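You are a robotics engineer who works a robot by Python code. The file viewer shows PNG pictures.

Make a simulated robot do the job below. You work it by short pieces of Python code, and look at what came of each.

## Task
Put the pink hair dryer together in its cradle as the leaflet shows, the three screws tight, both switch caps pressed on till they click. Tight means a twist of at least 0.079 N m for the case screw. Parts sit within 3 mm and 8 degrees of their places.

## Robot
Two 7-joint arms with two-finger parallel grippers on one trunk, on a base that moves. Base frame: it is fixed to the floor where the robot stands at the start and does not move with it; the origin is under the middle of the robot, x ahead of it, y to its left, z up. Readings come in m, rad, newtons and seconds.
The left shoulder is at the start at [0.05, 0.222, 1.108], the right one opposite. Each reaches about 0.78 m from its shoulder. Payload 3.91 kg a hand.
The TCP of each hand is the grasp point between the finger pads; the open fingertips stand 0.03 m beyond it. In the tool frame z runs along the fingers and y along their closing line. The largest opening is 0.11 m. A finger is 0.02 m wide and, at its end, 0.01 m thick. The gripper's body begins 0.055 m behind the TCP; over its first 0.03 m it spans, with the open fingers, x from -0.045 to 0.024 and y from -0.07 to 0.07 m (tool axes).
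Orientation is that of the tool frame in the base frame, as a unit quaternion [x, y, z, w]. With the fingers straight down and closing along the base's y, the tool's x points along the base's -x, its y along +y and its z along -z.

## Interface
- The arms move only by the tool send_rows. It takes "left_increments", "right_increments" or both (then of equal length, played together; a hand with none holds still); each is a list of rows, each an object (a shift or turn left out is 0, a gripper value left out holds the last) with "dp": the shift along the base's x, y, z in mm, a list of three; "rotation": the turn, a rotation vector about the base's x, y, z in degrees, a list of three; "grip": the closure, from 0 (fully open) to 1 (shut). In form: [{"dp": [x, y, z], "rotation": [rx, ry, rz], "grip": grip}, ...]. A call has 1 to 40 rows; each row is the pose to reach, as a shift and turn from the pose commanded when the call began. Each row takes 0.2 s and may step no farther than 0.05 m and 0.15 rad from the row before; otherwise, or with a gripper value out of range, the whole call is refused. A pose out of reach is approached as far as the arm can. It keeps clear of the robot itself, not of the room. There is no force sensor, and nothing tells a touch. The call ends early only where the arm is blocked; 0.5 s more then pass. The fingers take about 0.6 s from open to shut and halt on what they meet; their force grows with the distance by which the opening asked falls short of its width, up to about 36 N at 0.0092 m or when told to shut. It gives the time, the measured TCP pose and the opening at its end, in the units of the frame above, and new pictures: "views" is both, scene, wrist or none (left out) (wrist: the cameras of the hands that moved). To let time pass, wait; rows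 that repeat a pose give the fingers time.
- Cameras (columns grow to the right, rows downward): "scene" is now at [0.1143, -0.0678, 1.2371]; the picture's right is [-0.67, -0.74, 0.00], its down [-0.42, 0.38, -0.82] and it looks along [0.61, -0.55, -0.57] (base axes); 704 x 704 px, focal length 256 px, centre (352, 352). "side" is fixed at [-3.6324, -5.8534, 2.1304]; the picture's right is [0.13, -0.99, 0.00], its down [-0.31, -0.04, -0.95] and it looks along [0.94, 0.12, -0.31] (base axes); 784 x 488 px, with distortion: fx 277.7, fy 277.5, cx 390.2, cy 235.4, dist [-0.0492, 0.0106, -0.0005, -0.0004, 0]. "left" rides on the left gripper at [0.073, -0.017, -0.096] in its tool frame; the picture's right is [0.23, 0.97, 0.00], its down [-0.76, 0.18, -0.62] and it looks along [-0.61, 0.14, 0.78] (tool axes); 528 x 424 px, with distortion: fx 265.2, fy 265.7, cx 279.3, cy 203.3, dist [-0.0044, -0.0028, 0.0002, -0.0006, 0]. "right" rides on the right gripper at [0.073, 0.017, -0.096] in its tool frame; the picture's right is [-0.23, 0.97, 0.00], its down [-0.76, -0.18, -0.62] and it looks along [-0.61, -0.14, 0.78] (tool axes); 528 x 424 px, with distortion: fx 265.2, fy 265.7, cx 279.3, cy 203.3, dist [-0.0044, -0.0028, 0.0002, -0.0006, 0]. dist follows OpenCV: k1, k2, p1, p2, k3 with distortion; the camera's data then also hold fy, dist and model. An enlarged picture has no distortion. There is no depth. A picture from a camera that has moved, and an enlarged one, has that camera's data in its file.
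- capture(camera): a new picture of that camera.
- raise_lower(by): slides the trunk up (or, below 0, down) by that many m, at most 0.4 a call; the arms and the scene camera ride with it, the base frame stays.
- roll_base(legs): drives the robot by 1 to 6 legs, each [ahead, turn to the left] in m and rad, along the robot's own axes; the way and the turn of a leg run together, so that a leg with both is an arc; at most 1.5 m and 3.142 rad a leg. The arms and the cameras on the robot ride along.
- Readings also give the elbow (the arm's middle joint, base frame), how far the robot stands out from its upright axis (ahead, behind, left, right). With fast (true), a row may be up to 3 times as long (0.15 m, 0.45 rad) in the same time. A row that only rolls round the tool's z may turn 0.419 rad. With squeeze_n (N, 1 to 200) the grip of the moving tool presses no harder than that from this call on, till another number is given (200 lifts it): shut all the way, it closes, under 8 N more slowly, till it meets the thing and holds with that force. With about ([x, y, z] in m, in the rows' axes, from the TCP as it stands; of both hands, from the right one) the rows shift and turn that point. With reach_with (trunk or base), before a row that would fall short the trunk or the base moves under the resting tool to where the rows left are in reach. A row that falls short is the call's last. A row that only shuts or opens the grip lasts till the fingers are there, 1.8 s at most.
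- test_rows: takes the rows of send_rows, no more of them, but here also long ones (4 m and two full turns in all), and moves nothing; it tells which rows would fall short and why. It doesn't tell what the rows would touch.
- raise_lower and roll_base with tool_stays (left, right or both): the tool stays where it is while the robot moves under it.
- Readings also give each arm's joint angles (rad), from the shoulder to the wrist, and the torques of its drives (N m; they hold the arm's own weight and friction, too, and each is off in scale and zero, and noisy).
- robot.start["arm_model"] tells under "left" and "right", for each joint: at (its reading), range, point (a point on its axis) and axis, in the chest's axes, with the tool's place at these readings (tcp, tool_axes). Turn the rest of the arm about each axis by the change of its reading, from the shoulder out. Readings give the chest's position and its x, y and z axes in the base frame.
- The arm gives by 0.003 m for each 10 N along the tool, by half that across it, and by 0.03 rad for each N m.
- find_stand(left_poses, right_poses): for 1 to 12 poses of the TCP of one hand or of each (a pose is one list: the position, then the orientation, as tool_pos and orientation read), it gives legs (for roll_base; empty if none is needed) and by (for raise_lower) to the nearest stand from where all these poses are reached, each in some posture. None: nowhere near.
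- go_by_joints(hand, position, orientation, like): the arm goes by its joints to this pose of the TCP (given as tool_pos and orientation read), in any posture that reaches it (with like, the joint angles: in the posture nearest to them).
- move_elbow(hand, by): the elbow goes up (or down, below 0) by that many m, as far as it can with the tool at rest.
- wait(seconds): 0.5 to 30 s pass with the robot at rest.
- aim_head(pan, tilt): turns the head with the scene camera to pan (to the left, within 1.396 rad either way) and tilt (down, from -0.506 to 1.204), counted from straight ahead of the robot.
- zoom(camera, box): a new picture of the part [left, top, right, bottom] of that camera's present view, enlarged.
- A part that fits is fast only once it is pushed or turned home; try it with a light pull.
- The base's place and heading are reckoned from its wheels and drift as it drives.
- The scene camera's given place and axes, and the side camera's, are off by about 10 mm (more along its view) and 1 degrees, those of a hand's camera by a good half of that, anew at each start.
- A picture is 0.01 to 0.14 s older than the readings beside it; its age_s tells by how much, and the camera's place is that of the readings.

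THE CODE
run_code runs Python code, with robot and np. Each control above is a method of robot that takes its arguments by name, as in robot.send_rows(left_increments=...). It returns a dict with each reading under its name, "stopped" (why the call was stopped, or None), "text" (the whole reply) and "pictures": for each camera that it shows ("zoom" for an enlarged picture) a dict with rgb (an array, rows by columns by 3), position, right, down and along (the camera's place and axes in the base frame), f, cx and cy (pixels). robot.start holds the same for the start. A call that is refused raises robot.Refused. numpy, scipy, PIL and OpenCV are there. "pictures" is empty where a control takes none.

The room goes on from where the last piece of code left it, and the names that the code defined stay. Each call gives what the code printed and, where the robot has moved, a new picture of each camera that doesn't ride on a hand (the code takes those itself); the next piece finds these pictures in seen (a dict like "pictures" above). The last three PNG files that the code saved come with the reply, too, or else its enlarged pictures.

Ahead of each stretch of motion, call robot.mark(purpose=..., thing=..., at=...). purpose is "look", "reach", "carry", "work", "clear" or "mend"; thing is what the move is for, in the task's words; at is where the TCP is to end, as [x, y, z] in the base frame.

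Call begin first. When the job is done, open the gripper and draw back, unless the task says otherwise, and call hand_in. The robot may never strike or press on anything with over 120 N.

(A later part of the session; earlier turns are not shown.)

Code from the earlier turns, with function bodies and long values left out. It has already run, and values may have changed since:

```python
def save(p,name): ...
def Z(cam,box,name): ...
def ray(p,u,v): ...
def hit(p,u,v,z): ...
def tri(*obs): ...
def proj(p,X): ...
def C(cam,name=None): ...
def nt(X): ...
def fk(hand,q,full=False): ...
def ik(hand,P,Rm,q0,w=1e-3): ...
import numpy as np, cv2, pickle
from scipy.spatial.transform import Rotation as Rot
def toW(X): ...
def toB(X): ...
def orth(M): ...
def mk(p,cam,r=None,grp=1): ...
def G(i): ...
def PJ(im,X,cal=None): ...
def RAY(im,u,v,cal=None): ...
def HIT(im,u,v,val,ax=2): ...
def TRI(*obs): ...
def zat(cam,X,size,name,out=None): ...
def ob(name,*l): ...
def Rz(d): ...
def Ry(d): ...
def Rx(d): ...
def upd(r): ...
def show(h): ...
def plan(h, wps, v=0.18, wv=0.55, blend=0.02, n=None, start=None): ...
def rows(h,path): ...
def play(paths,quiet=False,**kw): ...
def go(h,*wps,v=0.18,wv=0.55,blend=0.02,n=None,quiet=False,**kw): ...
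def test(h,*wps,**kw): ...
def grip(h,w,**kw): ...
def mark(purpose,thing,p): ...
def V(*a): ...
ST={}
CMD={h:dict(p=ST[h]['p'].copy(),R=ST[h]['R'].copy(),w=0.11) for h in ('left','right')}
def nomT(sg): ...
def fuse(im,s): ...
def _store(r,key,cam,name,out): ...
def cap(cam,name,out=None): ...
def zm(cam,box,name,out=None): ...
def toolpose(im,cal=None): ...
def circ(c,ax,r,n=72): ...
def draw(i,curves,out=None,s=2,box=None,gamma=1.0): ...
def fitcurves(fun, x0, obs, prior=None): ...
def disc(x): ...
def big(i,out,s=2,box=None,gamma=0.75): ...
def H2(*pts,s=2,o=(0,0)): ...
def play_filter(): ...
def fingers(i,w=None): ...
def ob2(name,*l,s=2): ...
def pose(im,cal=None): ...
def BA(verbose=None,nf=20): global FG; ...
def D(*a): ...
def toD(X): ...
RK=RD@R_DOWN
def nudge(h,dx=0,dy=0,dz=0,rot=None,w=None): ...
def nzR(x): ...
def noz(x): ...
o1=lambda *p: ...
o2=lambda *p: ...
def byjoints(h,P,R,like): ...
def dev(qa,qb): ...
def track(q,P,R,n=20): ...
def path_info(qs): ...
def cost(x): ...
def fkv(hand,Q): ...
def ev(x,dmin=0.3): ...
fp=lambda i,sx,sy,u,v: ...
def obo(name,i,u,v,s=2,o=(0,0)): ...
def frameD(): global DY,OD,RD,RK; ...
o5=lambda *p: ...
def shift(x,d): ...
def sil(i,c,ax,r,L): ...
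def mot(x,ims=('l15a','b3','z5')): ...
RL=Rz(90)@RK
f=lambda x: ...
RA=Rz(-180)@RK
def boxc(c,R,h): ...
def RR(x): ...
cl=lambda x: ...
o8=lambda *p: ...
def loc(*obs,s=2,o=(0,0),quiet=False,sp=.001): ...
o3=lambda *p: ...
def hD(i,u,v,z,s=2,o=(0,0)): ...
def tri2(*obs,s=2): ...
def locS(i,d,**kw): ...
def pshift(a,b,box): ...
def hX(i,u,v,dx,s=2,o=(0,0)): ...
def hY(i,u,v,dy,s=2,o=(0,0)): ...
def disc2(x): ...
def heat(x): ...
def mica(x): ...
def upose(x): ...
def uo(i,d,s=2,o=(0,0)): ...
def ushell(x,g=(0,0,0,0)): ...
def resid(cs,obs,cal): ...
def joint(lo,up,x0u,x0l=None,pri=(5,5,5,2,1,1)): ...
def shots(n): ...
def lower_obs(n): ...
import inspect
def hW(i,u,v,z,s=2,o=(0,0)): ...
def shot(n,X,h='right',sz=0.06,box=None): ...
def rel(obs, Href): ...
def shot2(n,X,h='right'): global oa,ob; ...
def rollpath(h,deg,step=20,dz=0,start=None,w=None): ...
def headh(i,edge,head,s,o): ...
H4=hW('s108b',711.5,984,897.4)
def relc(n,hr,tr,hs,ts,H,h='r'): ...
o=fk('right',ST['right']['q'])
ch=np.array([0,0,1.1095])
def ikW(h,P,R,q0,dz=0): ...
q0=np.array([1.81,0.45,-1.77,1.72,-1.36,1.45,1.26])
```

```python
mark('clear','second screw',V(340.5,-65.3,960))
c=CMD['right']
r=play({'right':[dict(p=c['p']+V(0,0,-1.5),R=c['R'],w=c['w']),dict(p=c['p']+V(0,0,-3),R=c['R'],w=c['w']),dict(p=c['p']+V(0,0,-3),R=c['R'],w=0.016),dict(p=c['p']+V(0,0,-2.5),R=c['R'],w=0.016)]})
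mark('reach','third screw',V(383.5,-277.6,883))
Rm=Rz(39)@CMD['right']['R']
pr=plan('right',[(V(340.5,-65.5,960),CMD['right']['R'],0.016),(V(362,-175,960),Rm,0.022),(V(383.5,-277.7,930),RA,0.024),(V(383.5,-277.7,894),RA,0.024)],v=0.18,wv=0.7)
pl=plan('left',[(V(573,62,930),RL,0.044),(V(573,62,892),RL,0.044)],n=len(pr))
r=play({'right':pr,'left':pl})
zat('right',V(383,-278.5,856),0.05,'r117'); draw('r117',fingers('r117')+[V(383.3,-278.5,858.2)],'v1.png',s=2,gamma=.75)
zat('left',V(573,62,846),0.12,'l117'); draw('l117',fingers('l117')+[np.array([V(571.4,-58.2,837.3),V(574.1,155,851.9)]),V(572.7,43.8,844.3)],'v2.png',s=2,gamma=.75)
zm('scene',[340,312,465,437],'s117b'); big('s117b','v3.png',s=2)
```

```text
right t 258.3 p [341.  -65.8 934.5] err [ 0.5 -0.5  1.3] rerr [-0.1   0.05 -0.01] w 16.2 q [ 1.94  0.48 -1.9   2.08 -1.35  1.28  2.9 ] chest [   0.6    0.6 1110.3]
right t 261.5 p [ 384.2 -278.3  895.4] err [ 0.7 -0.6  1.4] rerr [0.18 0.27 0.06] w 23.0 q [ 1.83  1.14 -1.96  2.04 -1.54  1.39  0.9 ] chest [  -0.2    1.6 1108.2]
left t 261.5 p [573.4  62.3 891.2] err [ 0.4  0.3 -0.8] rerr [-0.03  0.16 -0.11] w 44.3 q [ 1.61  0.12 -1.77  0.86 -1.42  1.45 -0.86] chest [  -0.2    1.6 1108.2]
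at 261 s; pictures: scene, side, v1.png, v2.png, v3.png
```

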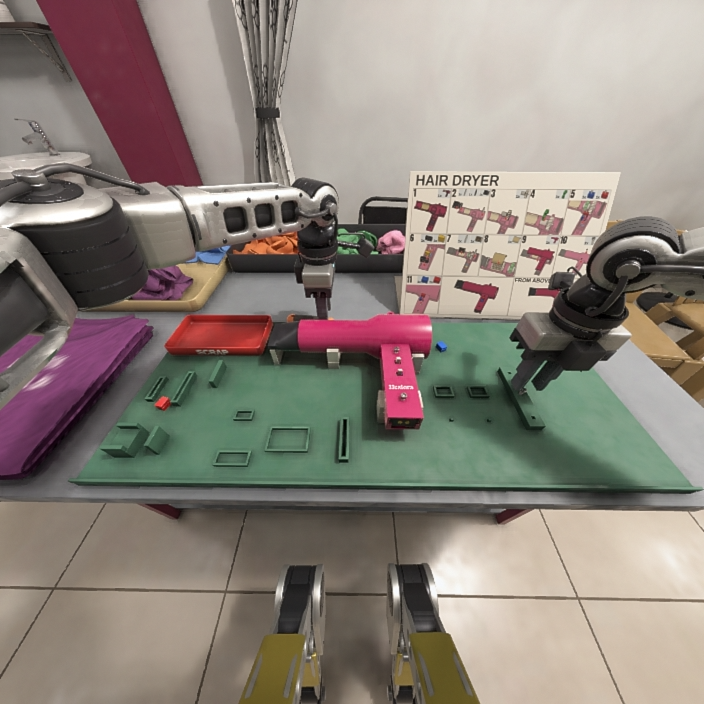

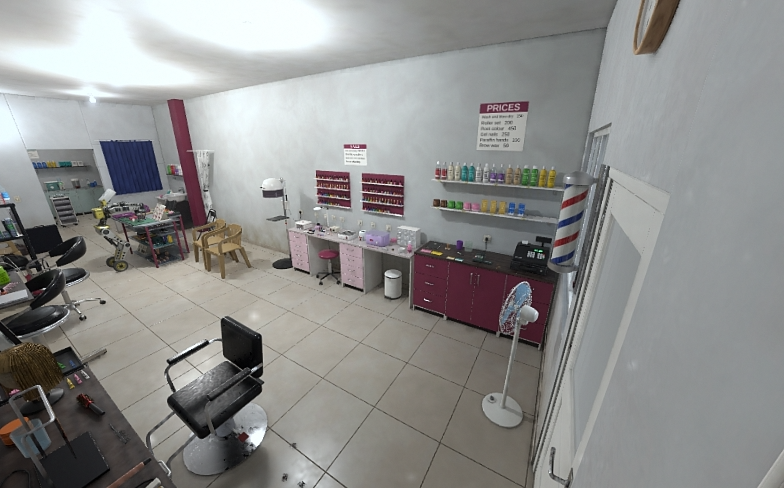

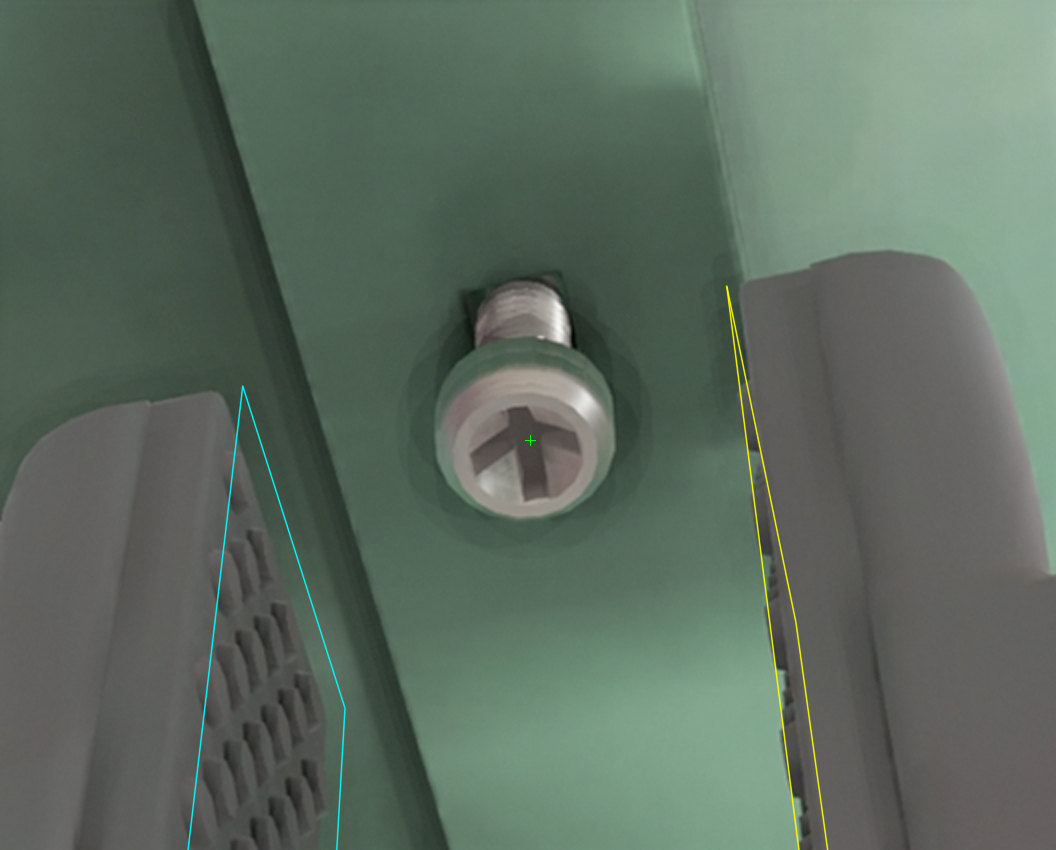

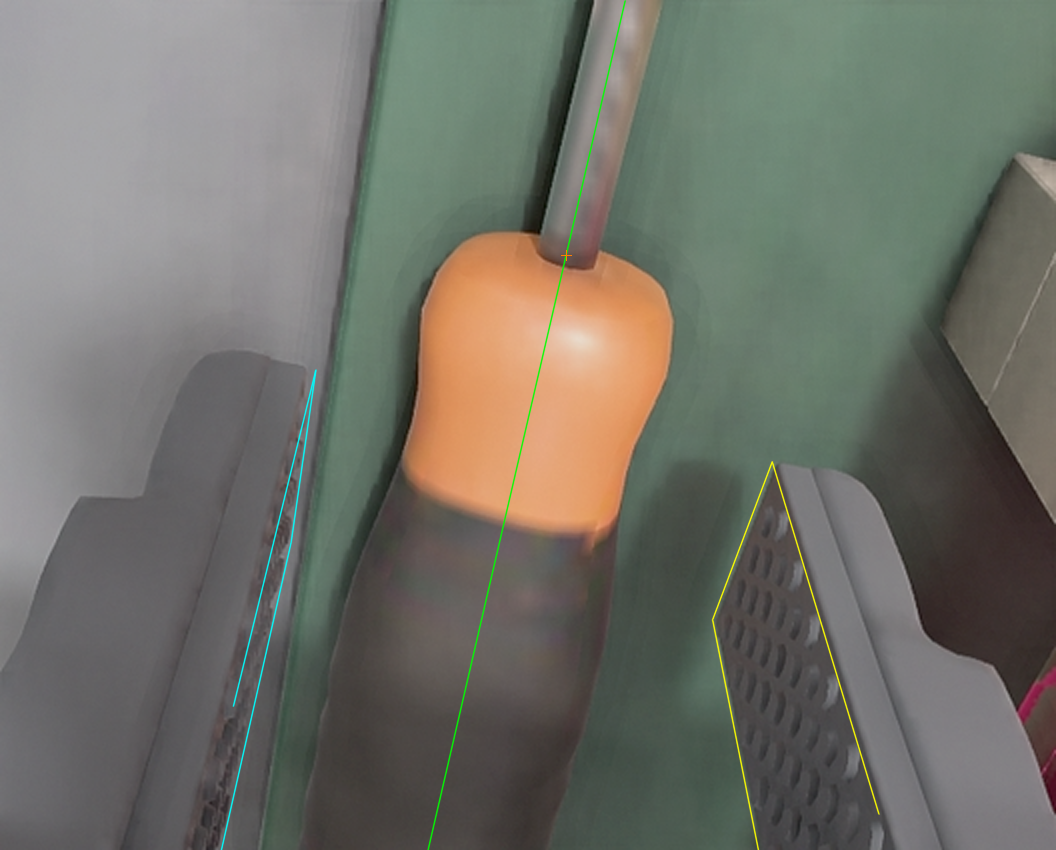

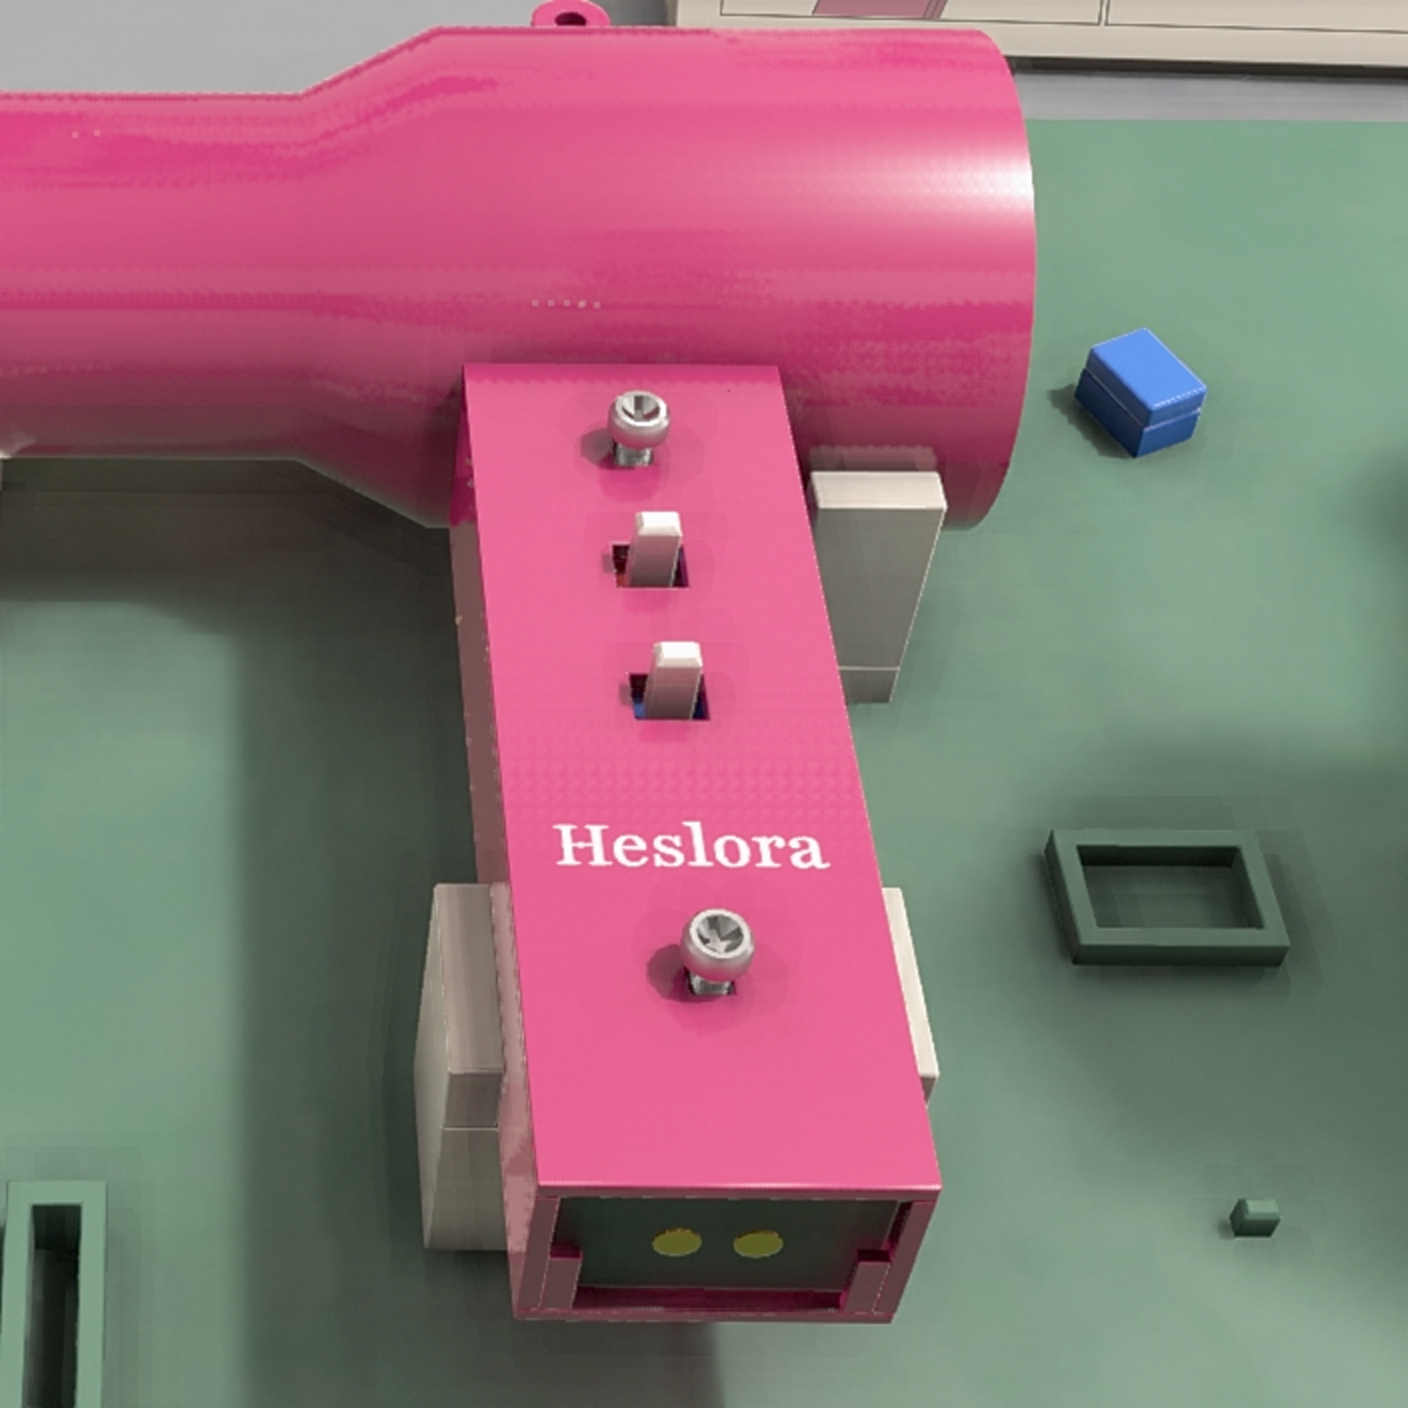

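```python
pr=plan('right',[(V(387.0,-277.8,882.4),RA,0.020)],n=5)
pl=plan('left',[(V(573,61.5,866.5),RL,0.040)],n=5)
r=play({'right':pr,'left':pl})
r=play({'right':[dict(p=CMD['right']['p'],R=RA,w=0.0)],'left':[dict(p=CMD['left']['p'],R=RL,w=0.0)]},squeeze_n=30)
zat('right',V(383,-278.5,856),0.05,'r118'); draw('r118',fingers('r118'),'v1.png',s=2,gamma=.75)
zat('left',V(573,62,846),0.12,'l118'); draw('l118',fingers('l118')+[np.array([V(571.4,-58.2,837.3),V(574.1,155,851.9)]),V(572.7,43.8,844.3)],'v2.png',s=2,gamma=.75)
cap('left','L118'); big('L118','v3.png',s=2)
```

```text
right t 262.8 p [ 386.5 -278.9  882.3] err [-0.5 -1.1 -0.1] rerr [0.18 0.27 0.06] w 20.5 q [ 1.8   1.13 -1.97  2.03 -1.56  1.36  0.9 ] chest [  -0.2    1.7 1108.2]
left t 262.8 p [573.   63.  865.8] err [ 0.   1.5 -0.7] rerr [-0.03  0.16 -0.01] w 41.2 q [ 1.56  0.11 -1.78  0.85 -1.43  1.41 -0.87] chest [  -0.2    1.7 1108.2]
right t 263.8 p [ 386.5 -278.9  882.2] err [-0.5 -1.1 -0.2] rerr [0.18 0.27 0.06] w 7.8 q [ 1.8   1.13 -1.97  2.03 -1.56  1.36  0.9 ] chest [  -0.3    1.7 1108.2]
left t 263.8 p [572.9  62.8 865.9] err [-0.1  1.3 -0.6] rerr [-0.03  0.16 -0.01] w 26.7 q [ 1.56  0.11 -1.78  0.85 -1.43  1.41 -0.87] chest [  -0.3    1.7 1108.2]
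at 264 s; pictures: scene, side, v1.png, v2.png, v3.png
```

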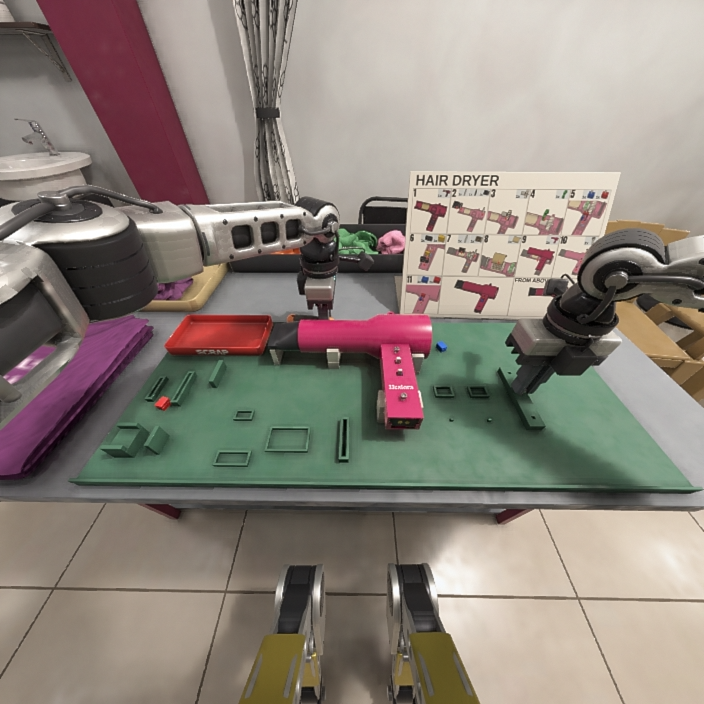

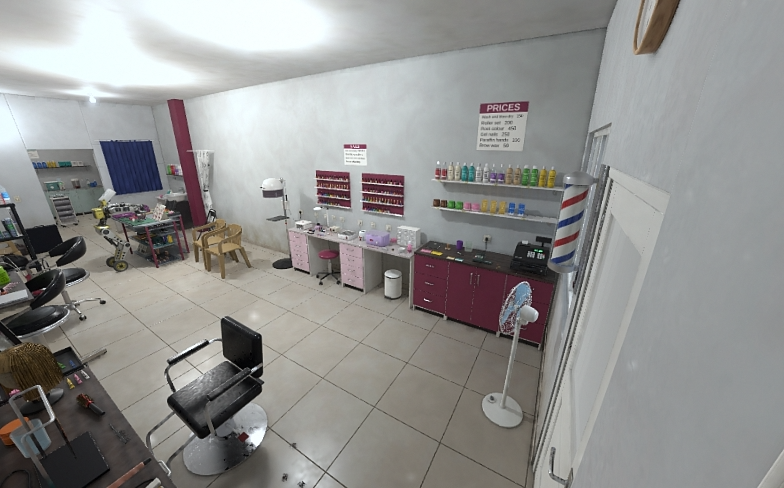

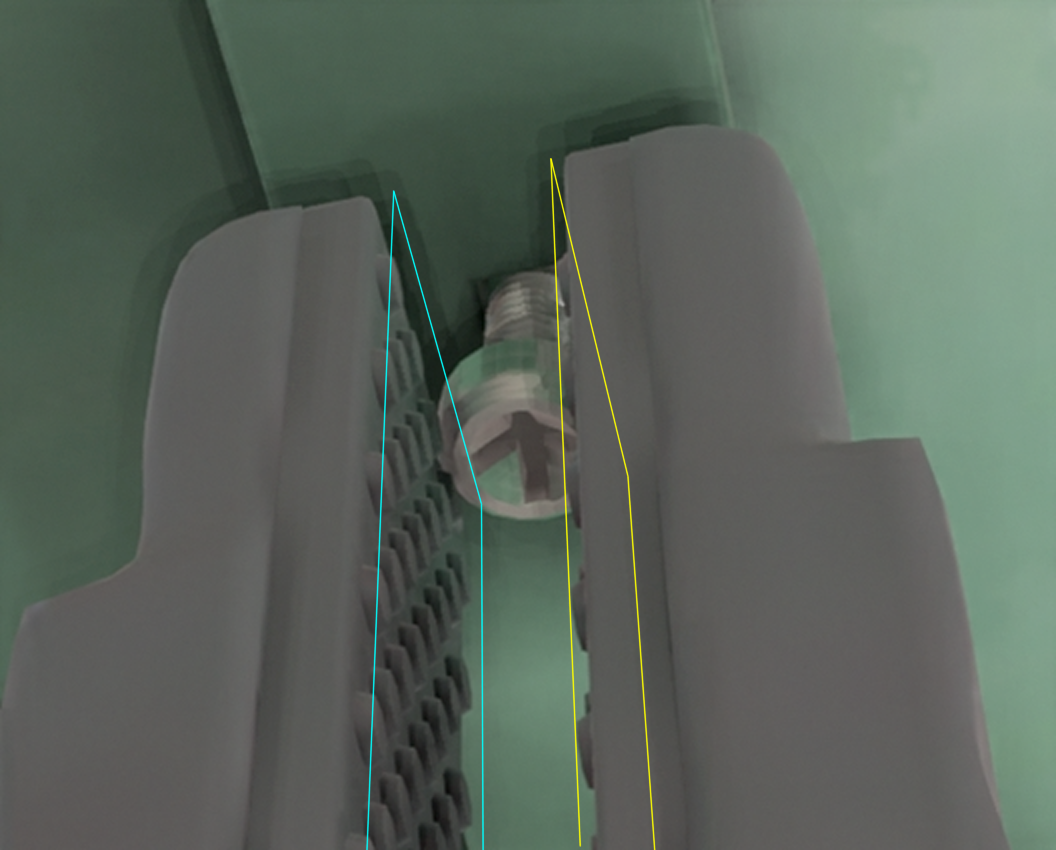

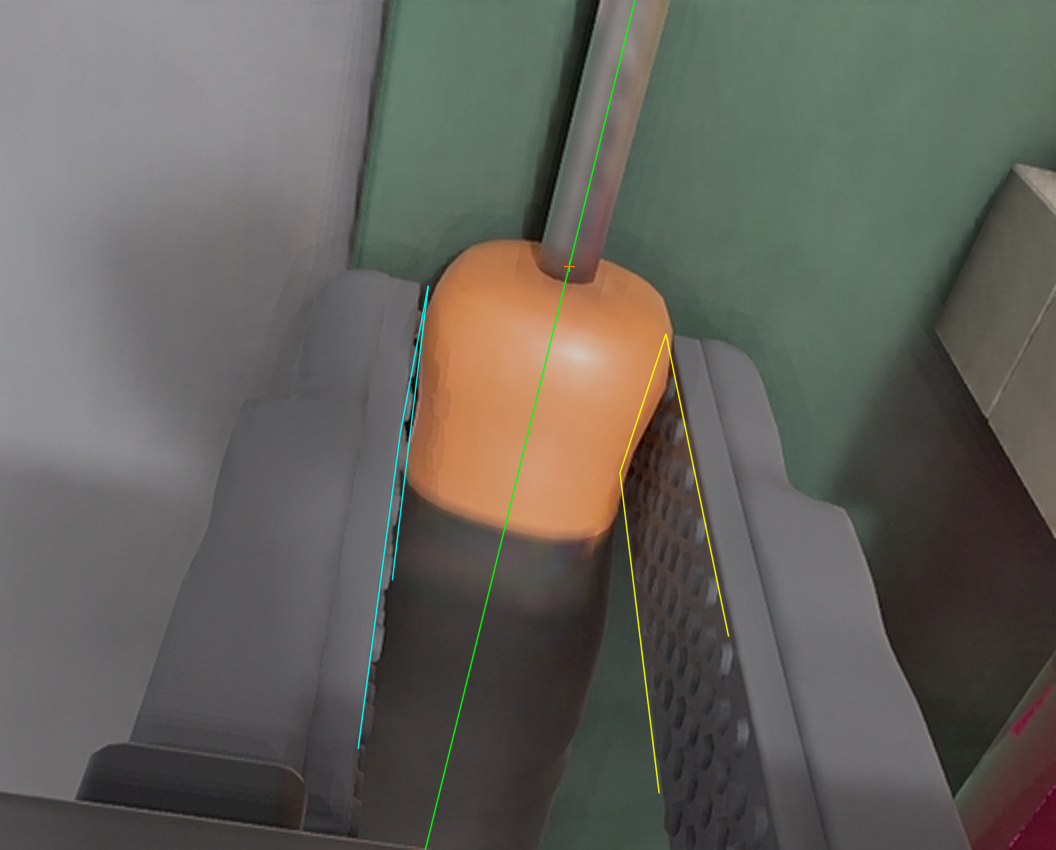

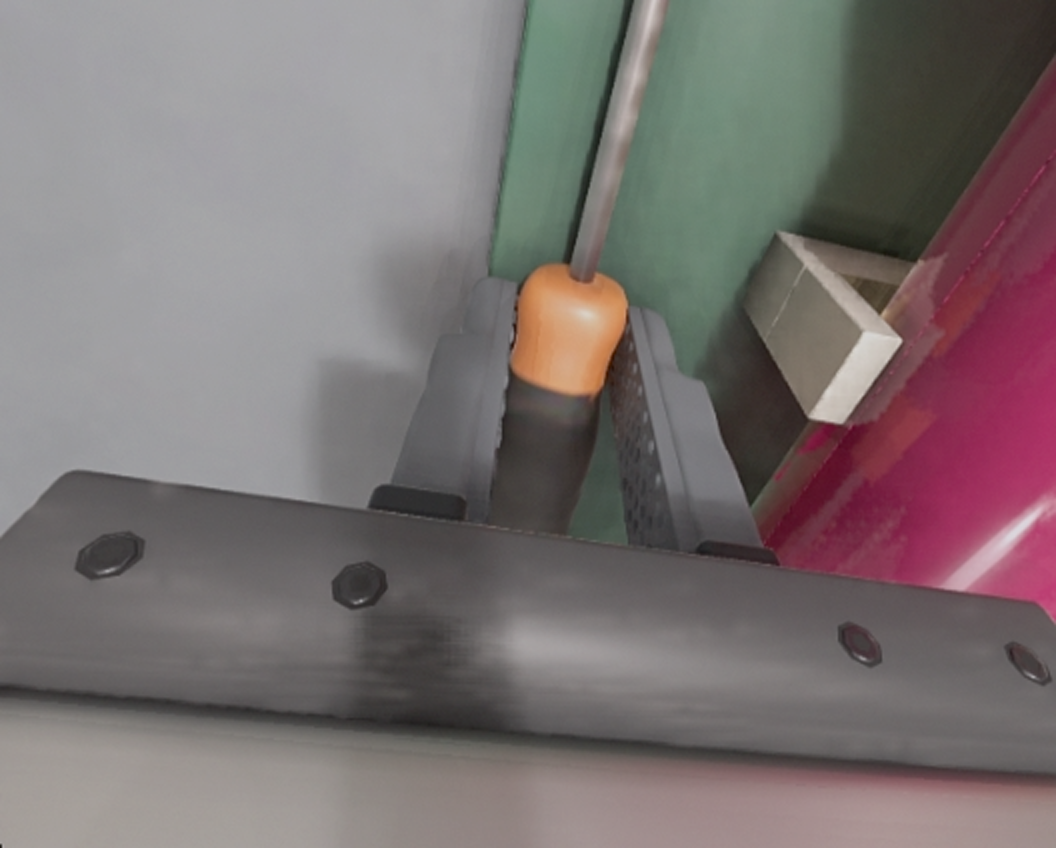

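```python
pL,RLt=toolpose('l118'); DRV0=dict(p=CMD['left']['p'].copy(),R=CMD['left']['R'].copy())
tipL=RLt.T@(V(571.4,-58.2,837.3)-pL); junL=RLt.T@(V(572.7,43.8,844.3)-pL); axL=(tipL-junL)/np.linalg.norm(tipL-junL)
print(tipL*1e3,junL*1e3,axL)
RH=Ry(-86.1)@Rz(1.16)@RK; print((RH@axL).round(3))
PH=V(470,110,1045)
print(test('left',(V(571,63,950),RL),(PH,RH),wv=0.7))
q=ST['left']['q']
for w_ in plan('left',[(V(571,63,950),RL,0.0),(PH,RH,0.0)],wv=0.7)[::2]:
    q,e=ik('left',w_['p']-ch,w_['R'],q); tp=w_['p']+w_['R']@tipL; print(q.round(2),round(e,4),(tp*1e3).round())
```

```text
[120.4533  -0.9213  29.1338] [18.447  -0.2137 22.1395] [ 0.9976 -0.0069  0.0684]
[ 0.    -0.006 -1.   ]
every row is in reach
{'stopped': None, 'text': 'every row is in reach', 'every row is in reach': '', 'pictures': {}}
[ 1.58  0.12 -1.78  0.86 -1.43  1.42 -0.86] 0.0 [571. -59. 846.]
[ 1.68  0.14 -1.74  0.9  -1.39  1.52 -0.85] 0.0 [570. -58. 908.]
[ 1.77  0.19 -1.79  1.13 -1.5   1.5  -0.81] 0.0 [547. -46. 915.]
[ 1.85  0.24 -1.86  1.39 -1.66  1.48 -0.77] 0.0 [523. -28. 908.]
[ 1.93  0.27 -1.93  1.61 -1.84  1.48 -0.74] 0.0 [506.  -6. 902.]
[ 2.    0.29 -2.    1.82 -2.03  1.49 -0.71] 0.0 [494.  19. 899.]
[ 2.07  0.3  -2.09  2.   -2.24  1.52 -0.7 ] 0.0 [487.  46. 900.]
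[ 2.13  0.31 -2.2   2.17 -2.48  1.55 -0.7 ] 0.0 [486.  73. 905.]
[ 2.19  0.32 -2.35  2.3  -2.74  1.59 -0.71] 0.0 [488.  98. 915.]
[ 2.32  0.21 -2.53  2.36 -2.83  1.57 -0.58] 0.0 [491. 109. 923.]
at 264 s; pictures: scene, side
```

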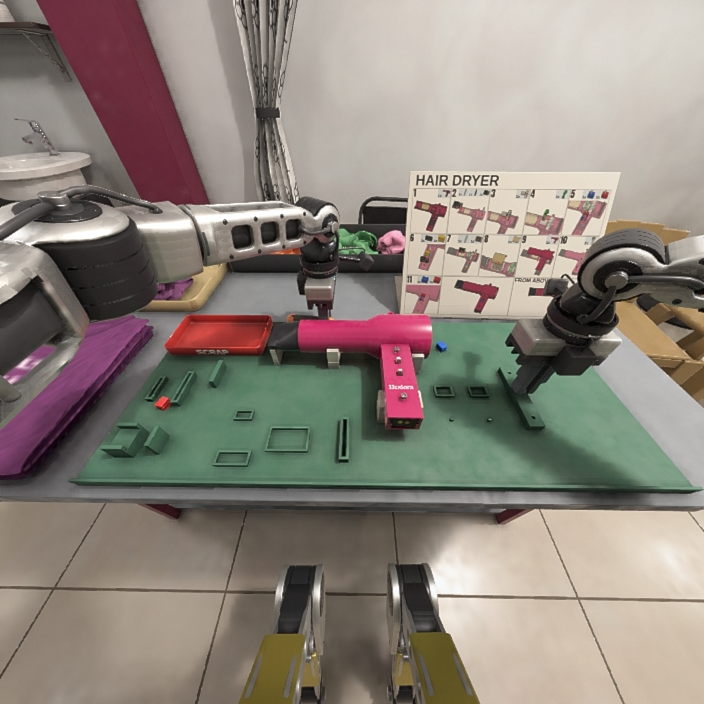

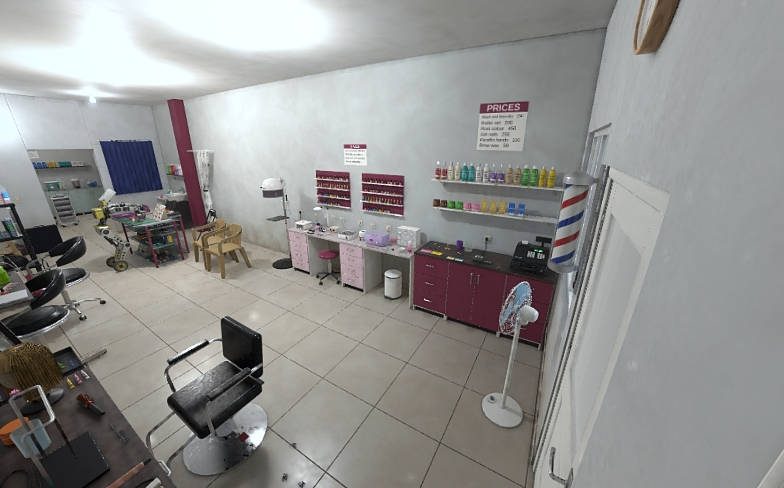

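```python
RH=Rz(12)@Ry(-86.1)@Rz(1.16)@RK; PH=V(480,80,1062)
wl=[(V(572,62,915),RL,0.0),(V(566,64,1005),RL,0.0),(PH,RH,0.0)]
q=ST['left']['q']
PLp=plan('left',wl,v=0.2,wv=0.7); print(len(PLp))
for w_ in PLp[::2]+[PLp[-1]]:
    q,e=ik('left',w_['p']-ch,w_['R'],q); tp=w_['p']+w_['R']@tipL; print(q.round(2),round(e,4),(tp*1e3).round(),((w_['p']+w_['R']@V(85,-17,-96))*1e3).round())
print(test('left',*[(a,b) for a,b,c in wl],wv=0.7)['text'])
B=PH+RH@(junL-axL*0.111); print('butt',B*1e3)
for yaw in (0,-90,-180): print(ikW('right',B+V(0,0,35),Rz(yaw)@RK,q0),ikW('right',B+V(0,0,-35),Rz(yaw)@RK,q0))
HE=hW('s117b',570,20,897.4);print(HE)
```

```text
20
[ 1.58  0.12 -1.78  0.86 -1.43  1.42 -0.86] 0.0 [571. -59. 847.] [588. -24. 972.]
[ 1.69  0.14 -1.74  0.9  -1.38  1.53 -0.84] 0.0 [569. -58. 914.] [ 585.  -23. 1039.]
[ 1.8   0.15 -1.71  0.93 -1.36  1.63 -0.84] 0.0 [560. -55. 973.] [ 574.  -24. 1100.]
[ 1.88  0.17 -1.78  1.16 -1.49  1.6  -0.82] 0.0 [537. -44. 960.] [ 536.  -36. 1091.]
[ 1.95  0.19 -1.84  1.36 -1.64  1.59 -0.8 ] 0.0 [519. -28. 948.] [ 499.  -41. 1076.]
[ 2.01  0.19 -1.91  1.56 -1.79  1.59 -0.77] 0.0 [506.  -8. 937.] [ 464.  -38. 1058.]
[ 2.08  0.18 -1.99  1.74 -1.95  1.6  -0.75] 0.0 [498.  15. 930.] [ 435.  -27. 1037.]
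[ 2.14  0.17 -2.08  1.9  -2.12  1.63 -0.73] 0.0 [495.  39. 928.] [ 411.  -10. 1017.]
[ 2.19  0.14 -2.18  2.05 -2.31  1.66 -0.72] 0.0 [496.  62. 931.] [394.  14. 998.]
[ 2.24  0.11 -2.29  2.16 -2.49  1.7  -0.7 ] 0.0 [500.  81. 938.] [385.  39. 985.]
[ 2.25  0.11 -2.31  2.18 -2.52  1.71 -0.7 ] 0.0 [501.  84. 940.] [384.  42. 984.]
every row is in reach
every row is in reach
butt [ 500.2387   84.7787 1153.0877]
(array([ 2.12, -0.37, -2.54,  0.06, -0.31,  1.95,  2.97]), np.float64(0.1543)) (array([ 2.37, -0.14, -2.54,  1.  ,  0.02,  1.23,  2.97]), np.float64(0.1613))
(array([ 2.12, -0.37, -1.57,  0.31, -1.21,  1.93, -0.79]), np.float64(0.0174)) (array([ 1.99, -0.34, -1.57,  0.45, -1.27,  1.86, -0.72]), np.float64(0.0001))
(array([ 2.12, -0.37, -1.57,  0.31, -1.21,  1.93,  0.78]), np.float64(0.0174)) (array([ 2.  , -0.34, -1.62,  0.45, -1.22,  1.85,  0.85]), np.float64(0.0001))
[537.3015 -71.2684 897.4   ]
at 264 s; pictures: scene, side
```

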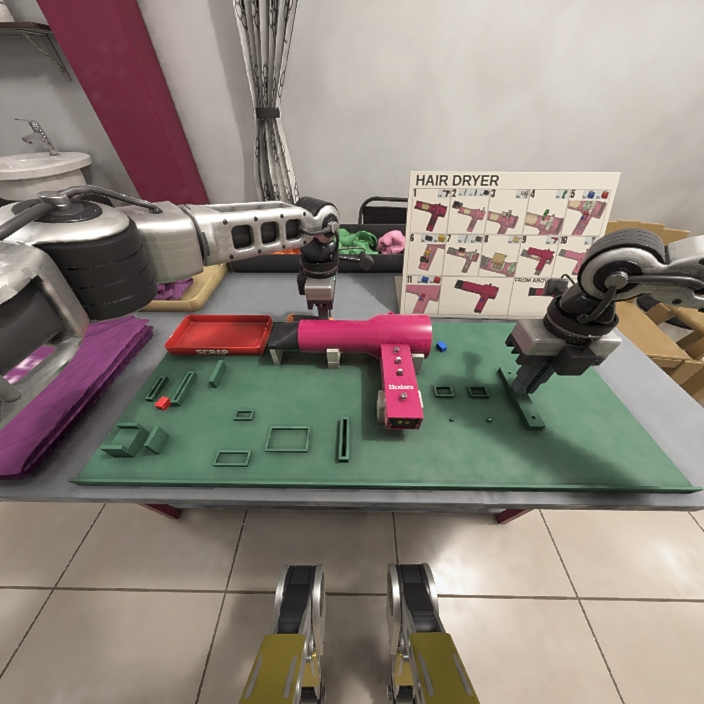

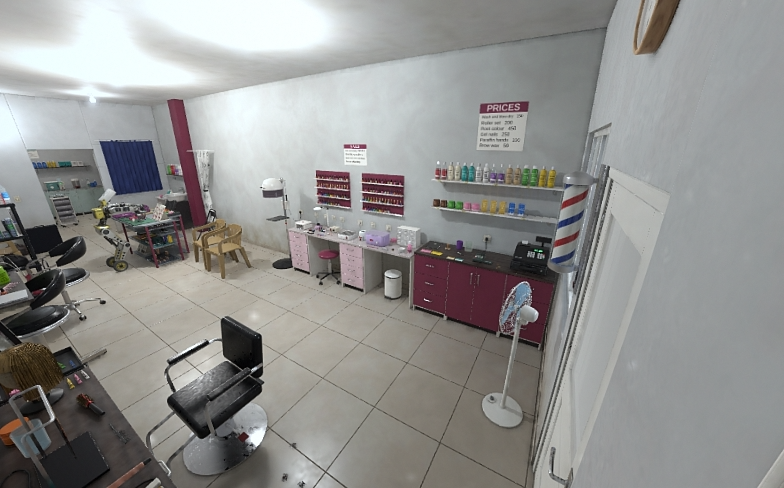

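```python
rngL=np.array(robot.start['arm_model']['left']['range']); rngR=np.array(robot.start['arm_model']['right']['range'])
qL0=np.array([2.25,0.11,-2.31,2.18,-2.52,1.71,-0.7]); 
for (x,y,z) in [(440,60,1040),(440,30,1040),(420,50,1020),(455,50,1050),(420,20,1020)]:
    for psi in (0,12,25):
        R_=Rz(psi)@Ry(-86.1)@Rz(1.16)@RK; P=V(x,y,z)
        q,e=ik('left',P-ch,R_,qL0); B=P+R_@(junL-axL*0.111)
        q2,e2=ik('right',B+V(0,0,-35)-ch,Rz(-150)@RK,q0)
        print((x,y,z),psi,q.round(2),round(e,3),'| R',q2.round(2),round(e2,3),(B*1e3).round())
```

```text
(440, 60, 1040) 0 [ 2.23  0.08 -2.34  2.35 -2.69  1.73 -0.61] 0.0 | R [ 1.97 -0.06 -1.57  1.03 -1.21  1.76  0.62] 0.0 [ 461.   60. 1131.]
(440, 60, 1040) 12 [ 2.18 -0.   -2.25  2.23 -2.45  1.87 -0.62] 0.0 | R [ 1.97 -0.07 -1.57  1.02 -1.21  1.76  0.62] 0.0 [ 460.   65. 1131.]
(440, 60, 1040) 25 [ 2.14 -0.09 -2.2   2.08 -2.23  1.98 -0.6 ] 0.0 | R [ 1.98 -0.08 -1.56  1.01 -1.21  1.76  0.63] 0.0 [ 459.   69. 1131.]
(440, 30, 1040) 0 [ 2.2   0.   -2.28  2.27 -2.62  1.74 -0.64] 0.0 | R [ 1.97  0.05 -1.57  1.15 -1.21  1.75  0.63] 0.0 [ 461.   30. 1131.]
(440, 30, 1040) 12 [ 2.16 -0.08 -2.2   2.15 -2.41  1.88 -0.64] 0.0 | R [ 1.97  0.04 -1.57  1.13 -1.21  1.75  0.63] 0.0 [ 460.   35. 1131.]
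(440, 30, 1040) 25 [ 2.13 -0.17 -2.17  1.99 -2.19  1.98 -0.63] 0.0 | R [ 1.98  0.02 -1.57  1.13 -1.21  1.75  0.64] 0.0 [ 459.   39. 1131.]
(420, 50, 1020) 0 [ 2.16 -0.   -2.33  2.36 -2.67  1.84 -0.56] 0.0 | R [ 1.95  0.03 -1.57  1.23 -1.21  1.71  0.72] 0.0 [ 441.   50. 1111.]
(420, 50, 1020) 12 [ 2.11 -0.07 -2.24  2.24 -2.43  1.96 -0.55] 0.0 | R [ 1.95  0.01 -1.57  1.22 -1.21  1.71  0.72] 0.0 [ 440.   55. 1111.]
(420, 50, 1020) 25 [ 2.15 -0.21 -2.23  2.08 -2.13  1.98 -0.48] 0.0 | R [ 1.95  0.   -1.57  1.21 -1.21  1.71  0.73] 0.0 [ 439.   59. 1111.]
(455, 50, 1050) 0 [ 2.24  0.09 -2.32  2.28 -2.67  1.67 -0.66] 0.0 | R [ 1.98 -0.06 -1.57  0.95 -1.22  1.78  0.55] 0.0 [ 476.   50. 1141.]
(455, 50, 1050) 12 [ 2.2  -0.   -2.24  2.17 -2.45  1.81 -0.67] 0.0 | R [ 1.98 -0.08 -1.57  0.94 -1.22  1.79  0.55] 0.0 [ 475.   55. 1141.]
(455, 50, 1050) 25 [ 2.14 -0.08 -2.18  2.01 -2.25  1.95 -0.68] 0.0 | R [ 1.98 -0.09 -1.57  0.93 -1.21  1.79  0.55] 0.0 [ 474.   59. 1141.]
(420, 20, 1020) 0 [ 2.14 -0.08 -2.27  2.28 -2.6   1.84 -0.58] 0.0 | R [ 1.95  0.13 -1.57  1.33 -1.21  1.7   0.72] 0.0 [ 441.   20. 1111.]
(420, 20, 1020) 12 [ 2.09 -0.15 -2.19  2.15 -2.39  1.96 -0.59] 0.0 | R [ 1.95  0.11 -1.57  1.32 -1.21  1.7   0.72] 0.0 [ 440.   25. 1111.]
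(420, 20, 1020) 25 [ 2.13 -0.28 -2.2   1.99 -2.1   1.98 -0.52] 0.0 | R [ 1.95  0.1  -1.57  1.31 -1.21  1.7   0.73] 0.0 [ 439.   29. 1111.]
at 264 s; pictures: none, as the robot has not moved
```

```python
uu,vv=H2((820,346))[0]; print('leaflet top-left',(HIT('S116',uu,vv,-0.108,ax=1)*1e3).round())
RH=Rz(5)@Ry(-86.1)@Rz(1.16)@RK; PH=V(445,55,1050)
wl=[(V(572,62,915),RL,0.0),(V(562,64,1015),RL,0.0),(V(505,60,1045),Rot.from_matrix(RL).__class__.from_rotvec(0.5*Rot.from_matrix(RH@RL.T).as_rotvec()).as_matrix()@RL,0.0),(PH,RH,0.0)]
PLp=plan('left',wl,v=0.2,wv=0.7)
print([int((w_['p']+w_['R']@tipL)[2]*1e3) for w_ in PLp]); t=test('left',*[(a,b) for a,b,c in wl],wv=0.7)
mark('carry','third screw',V(540.8,-71.3,933))
n=len(PLp)
pr=plan('right',[V(387.0,-278.0,903)],n=4)
pr+=plan('right',[V(387,-278,935),V(430,-235,985),V(470,-185,985)],n=n-4,start=pr[-1])
pr2=plan('right',[V(535,-85,985),V(540.8,-71.6,980),V(540.8,-71.6,951)],v=0.14,start=pr[-1],blend=0.012)
r=play({'right':pr+pr2,'left':PLp+[PLp[-1]]*len(pr2)})
shot2('119',HE/1e3)
cap('scene','S119'); big('S119','v3.png',s=2)
```

```text
leaflet top-left [ 715. -108. 1096.]
[847, 877, 917, 956, 983, 978, 971, 965, 959, 954, 949, 945, 939, 933, 929, 927, 925, 926, 927, 927]
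every row is in reach
right t 269.8 p [540.1 -71.6 951.4] err [-0.7 -0.   0.4] rerr [ 0.02 -0.11 -0.05] w 7.8 q [ 1.78  0.25 -1.81  1.15 -1.31  1.48  0.88] chest [  -0.2    1.7 1108.5]
left t 269.8 p [ 444.7   53.6 1050.3] err [-0.3 -1.4  0.3] rerr [ 0.17 -0.33  0.19] w 26.7 q [ 2.28  0.   -2.31  2.28 -2.52  1.73 -0.59] chest [  -0.2    1.7 1108.5]
[193, 153] [302, 281]
at 270 s; pictures: scene, side, v1.png, v2.png, v3.png
```

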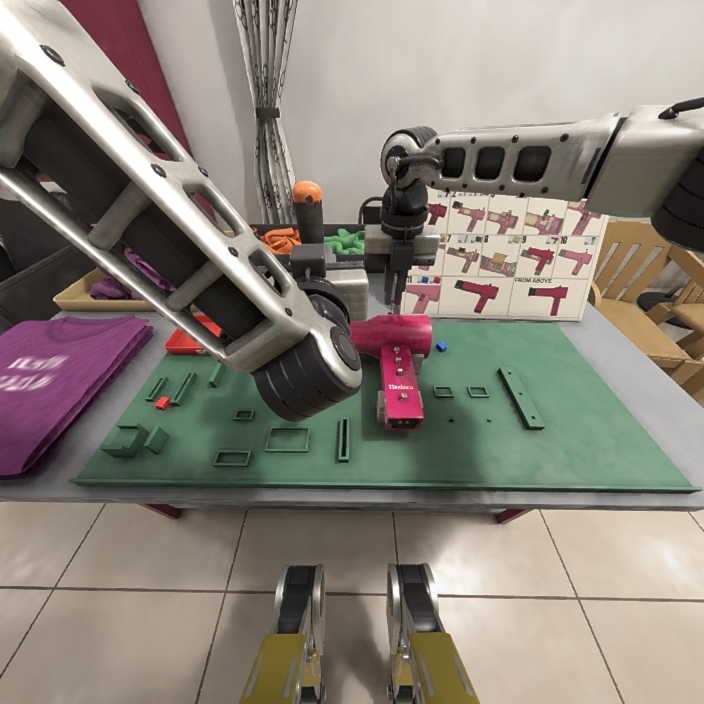

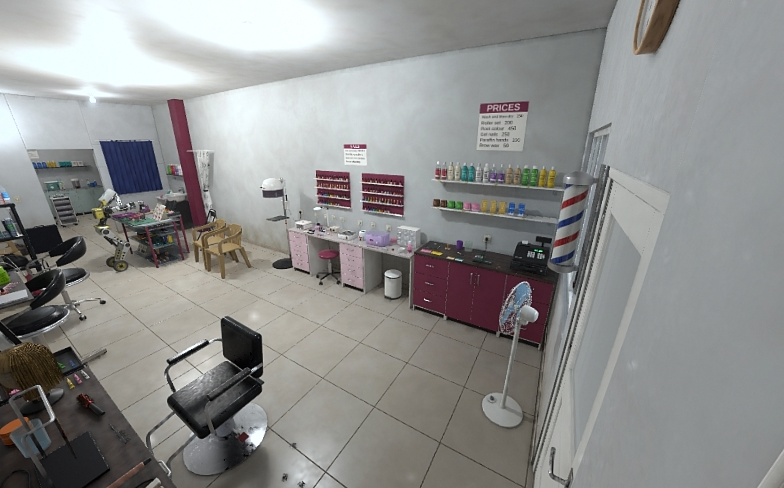

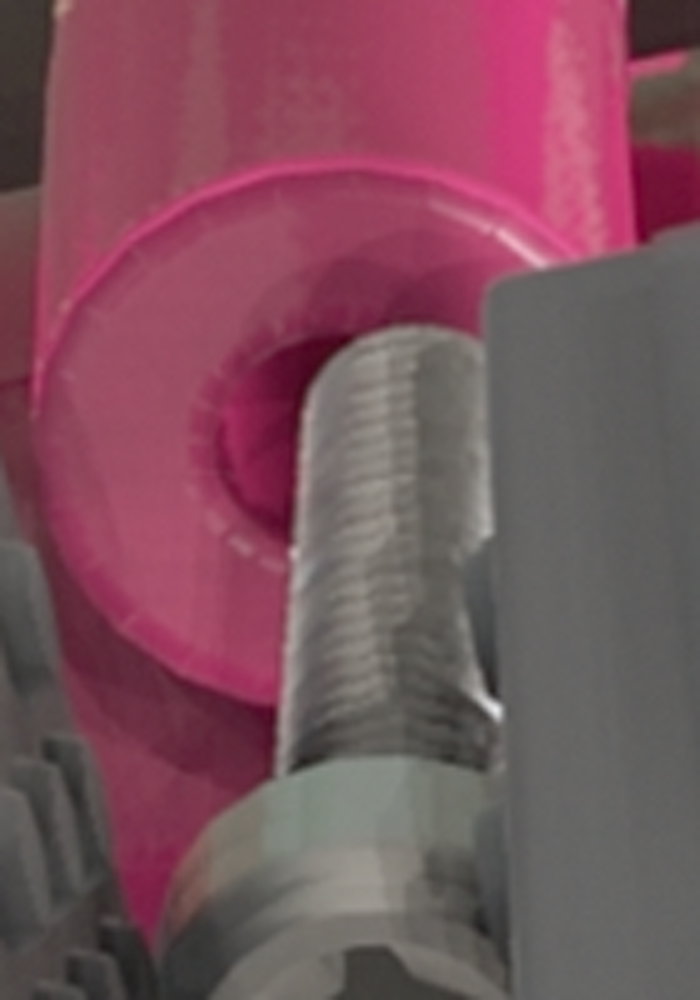

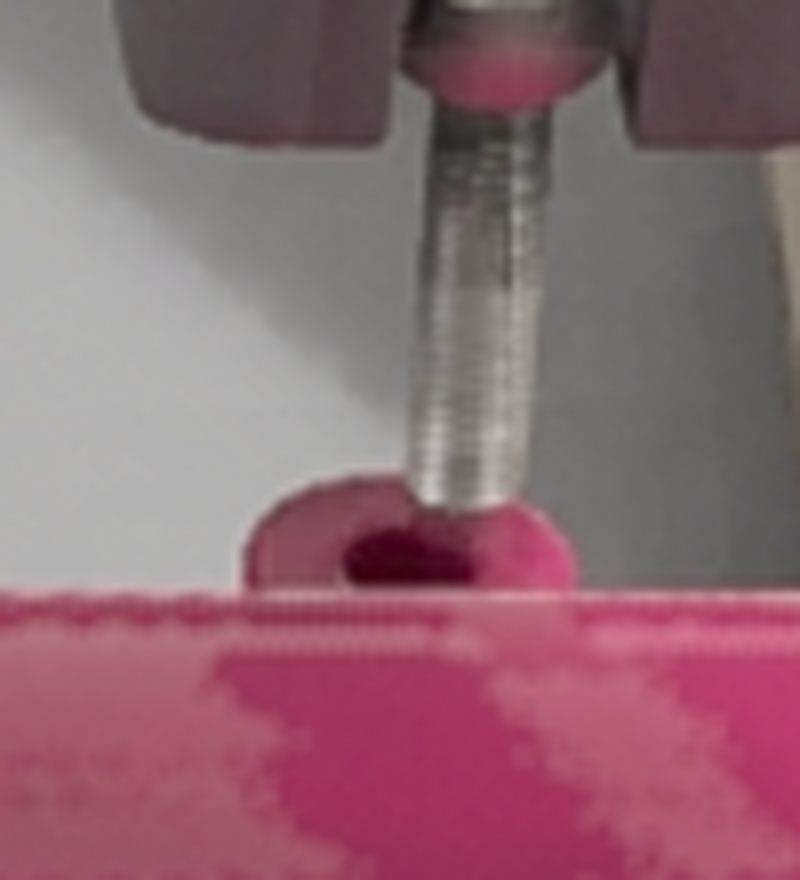

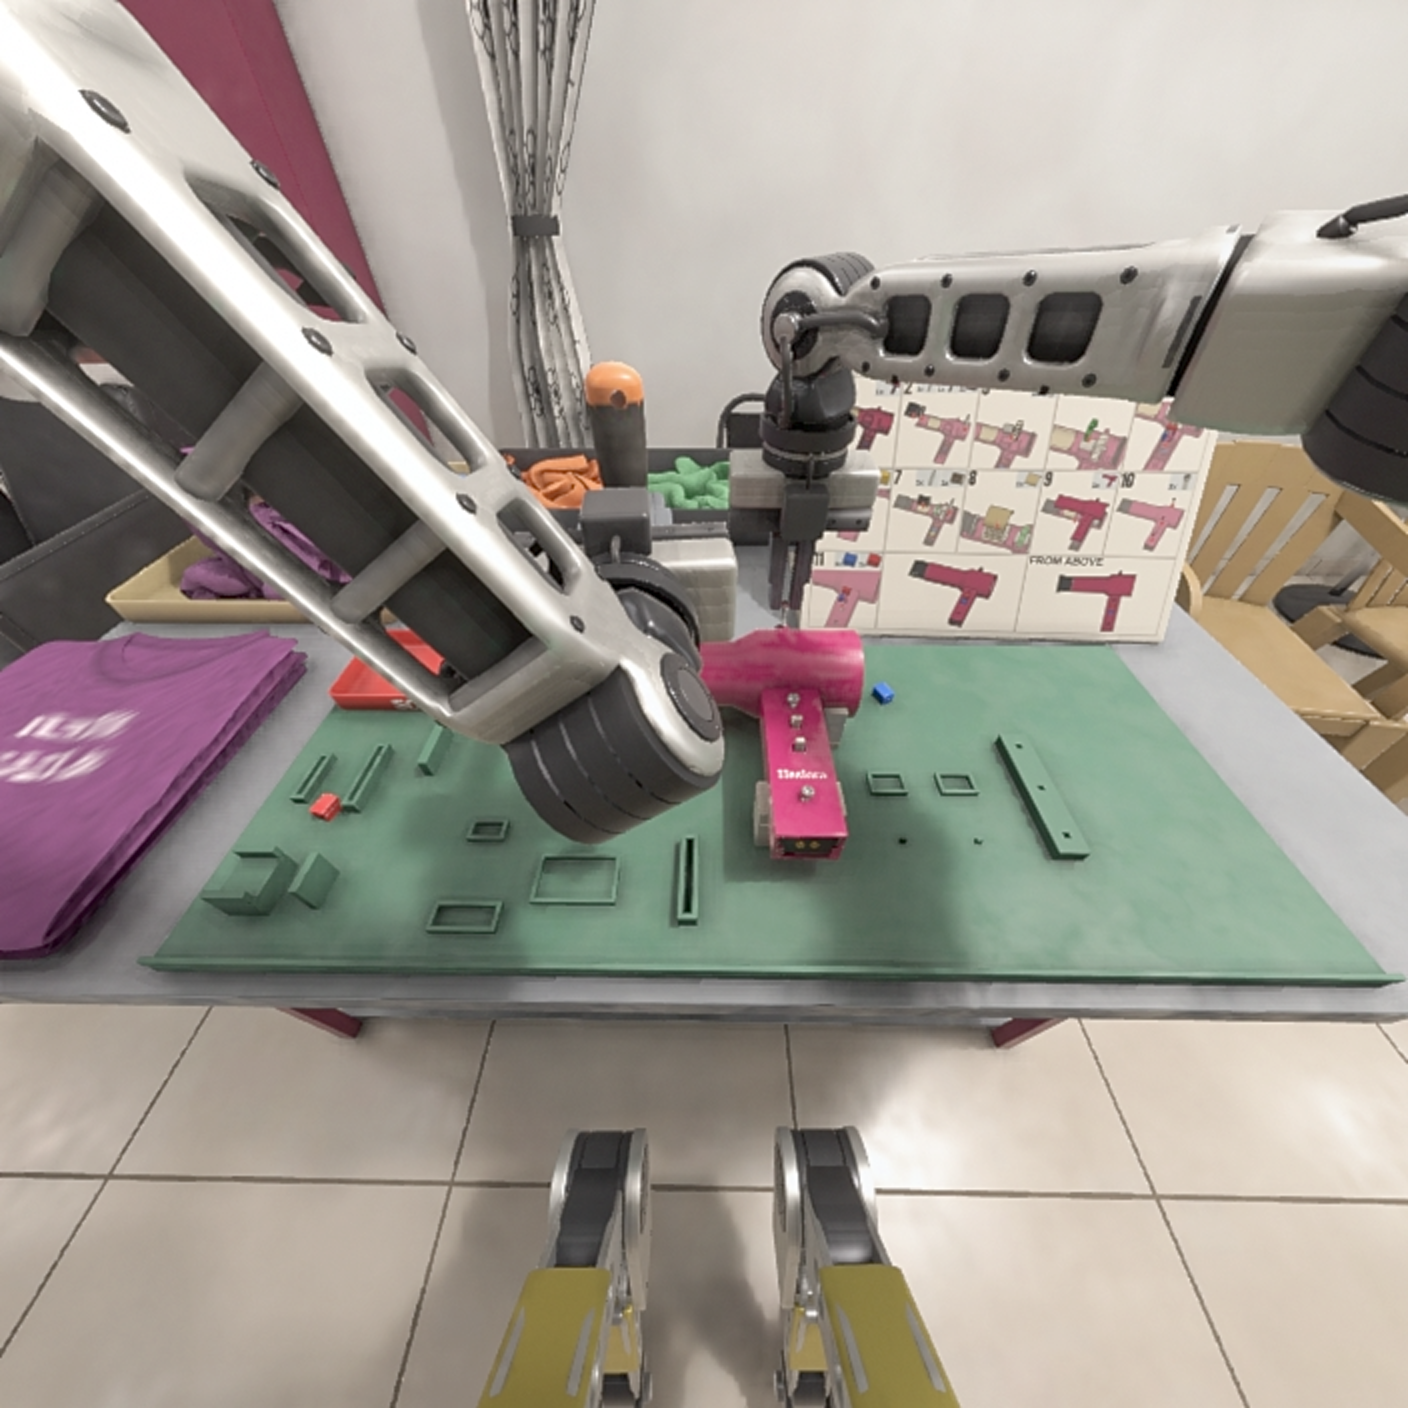

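```python
d=relc('119',(342,439),(412,427),(410,565),(465,477),HE)
big('r119','v1.png',s=2); big('s119','v2.png',s=6,box=[290,230,420,390])
```

```text
tip [ 1.68 -1.94  3.21]
at 270 s; pictures: v1.png, v2.png
```

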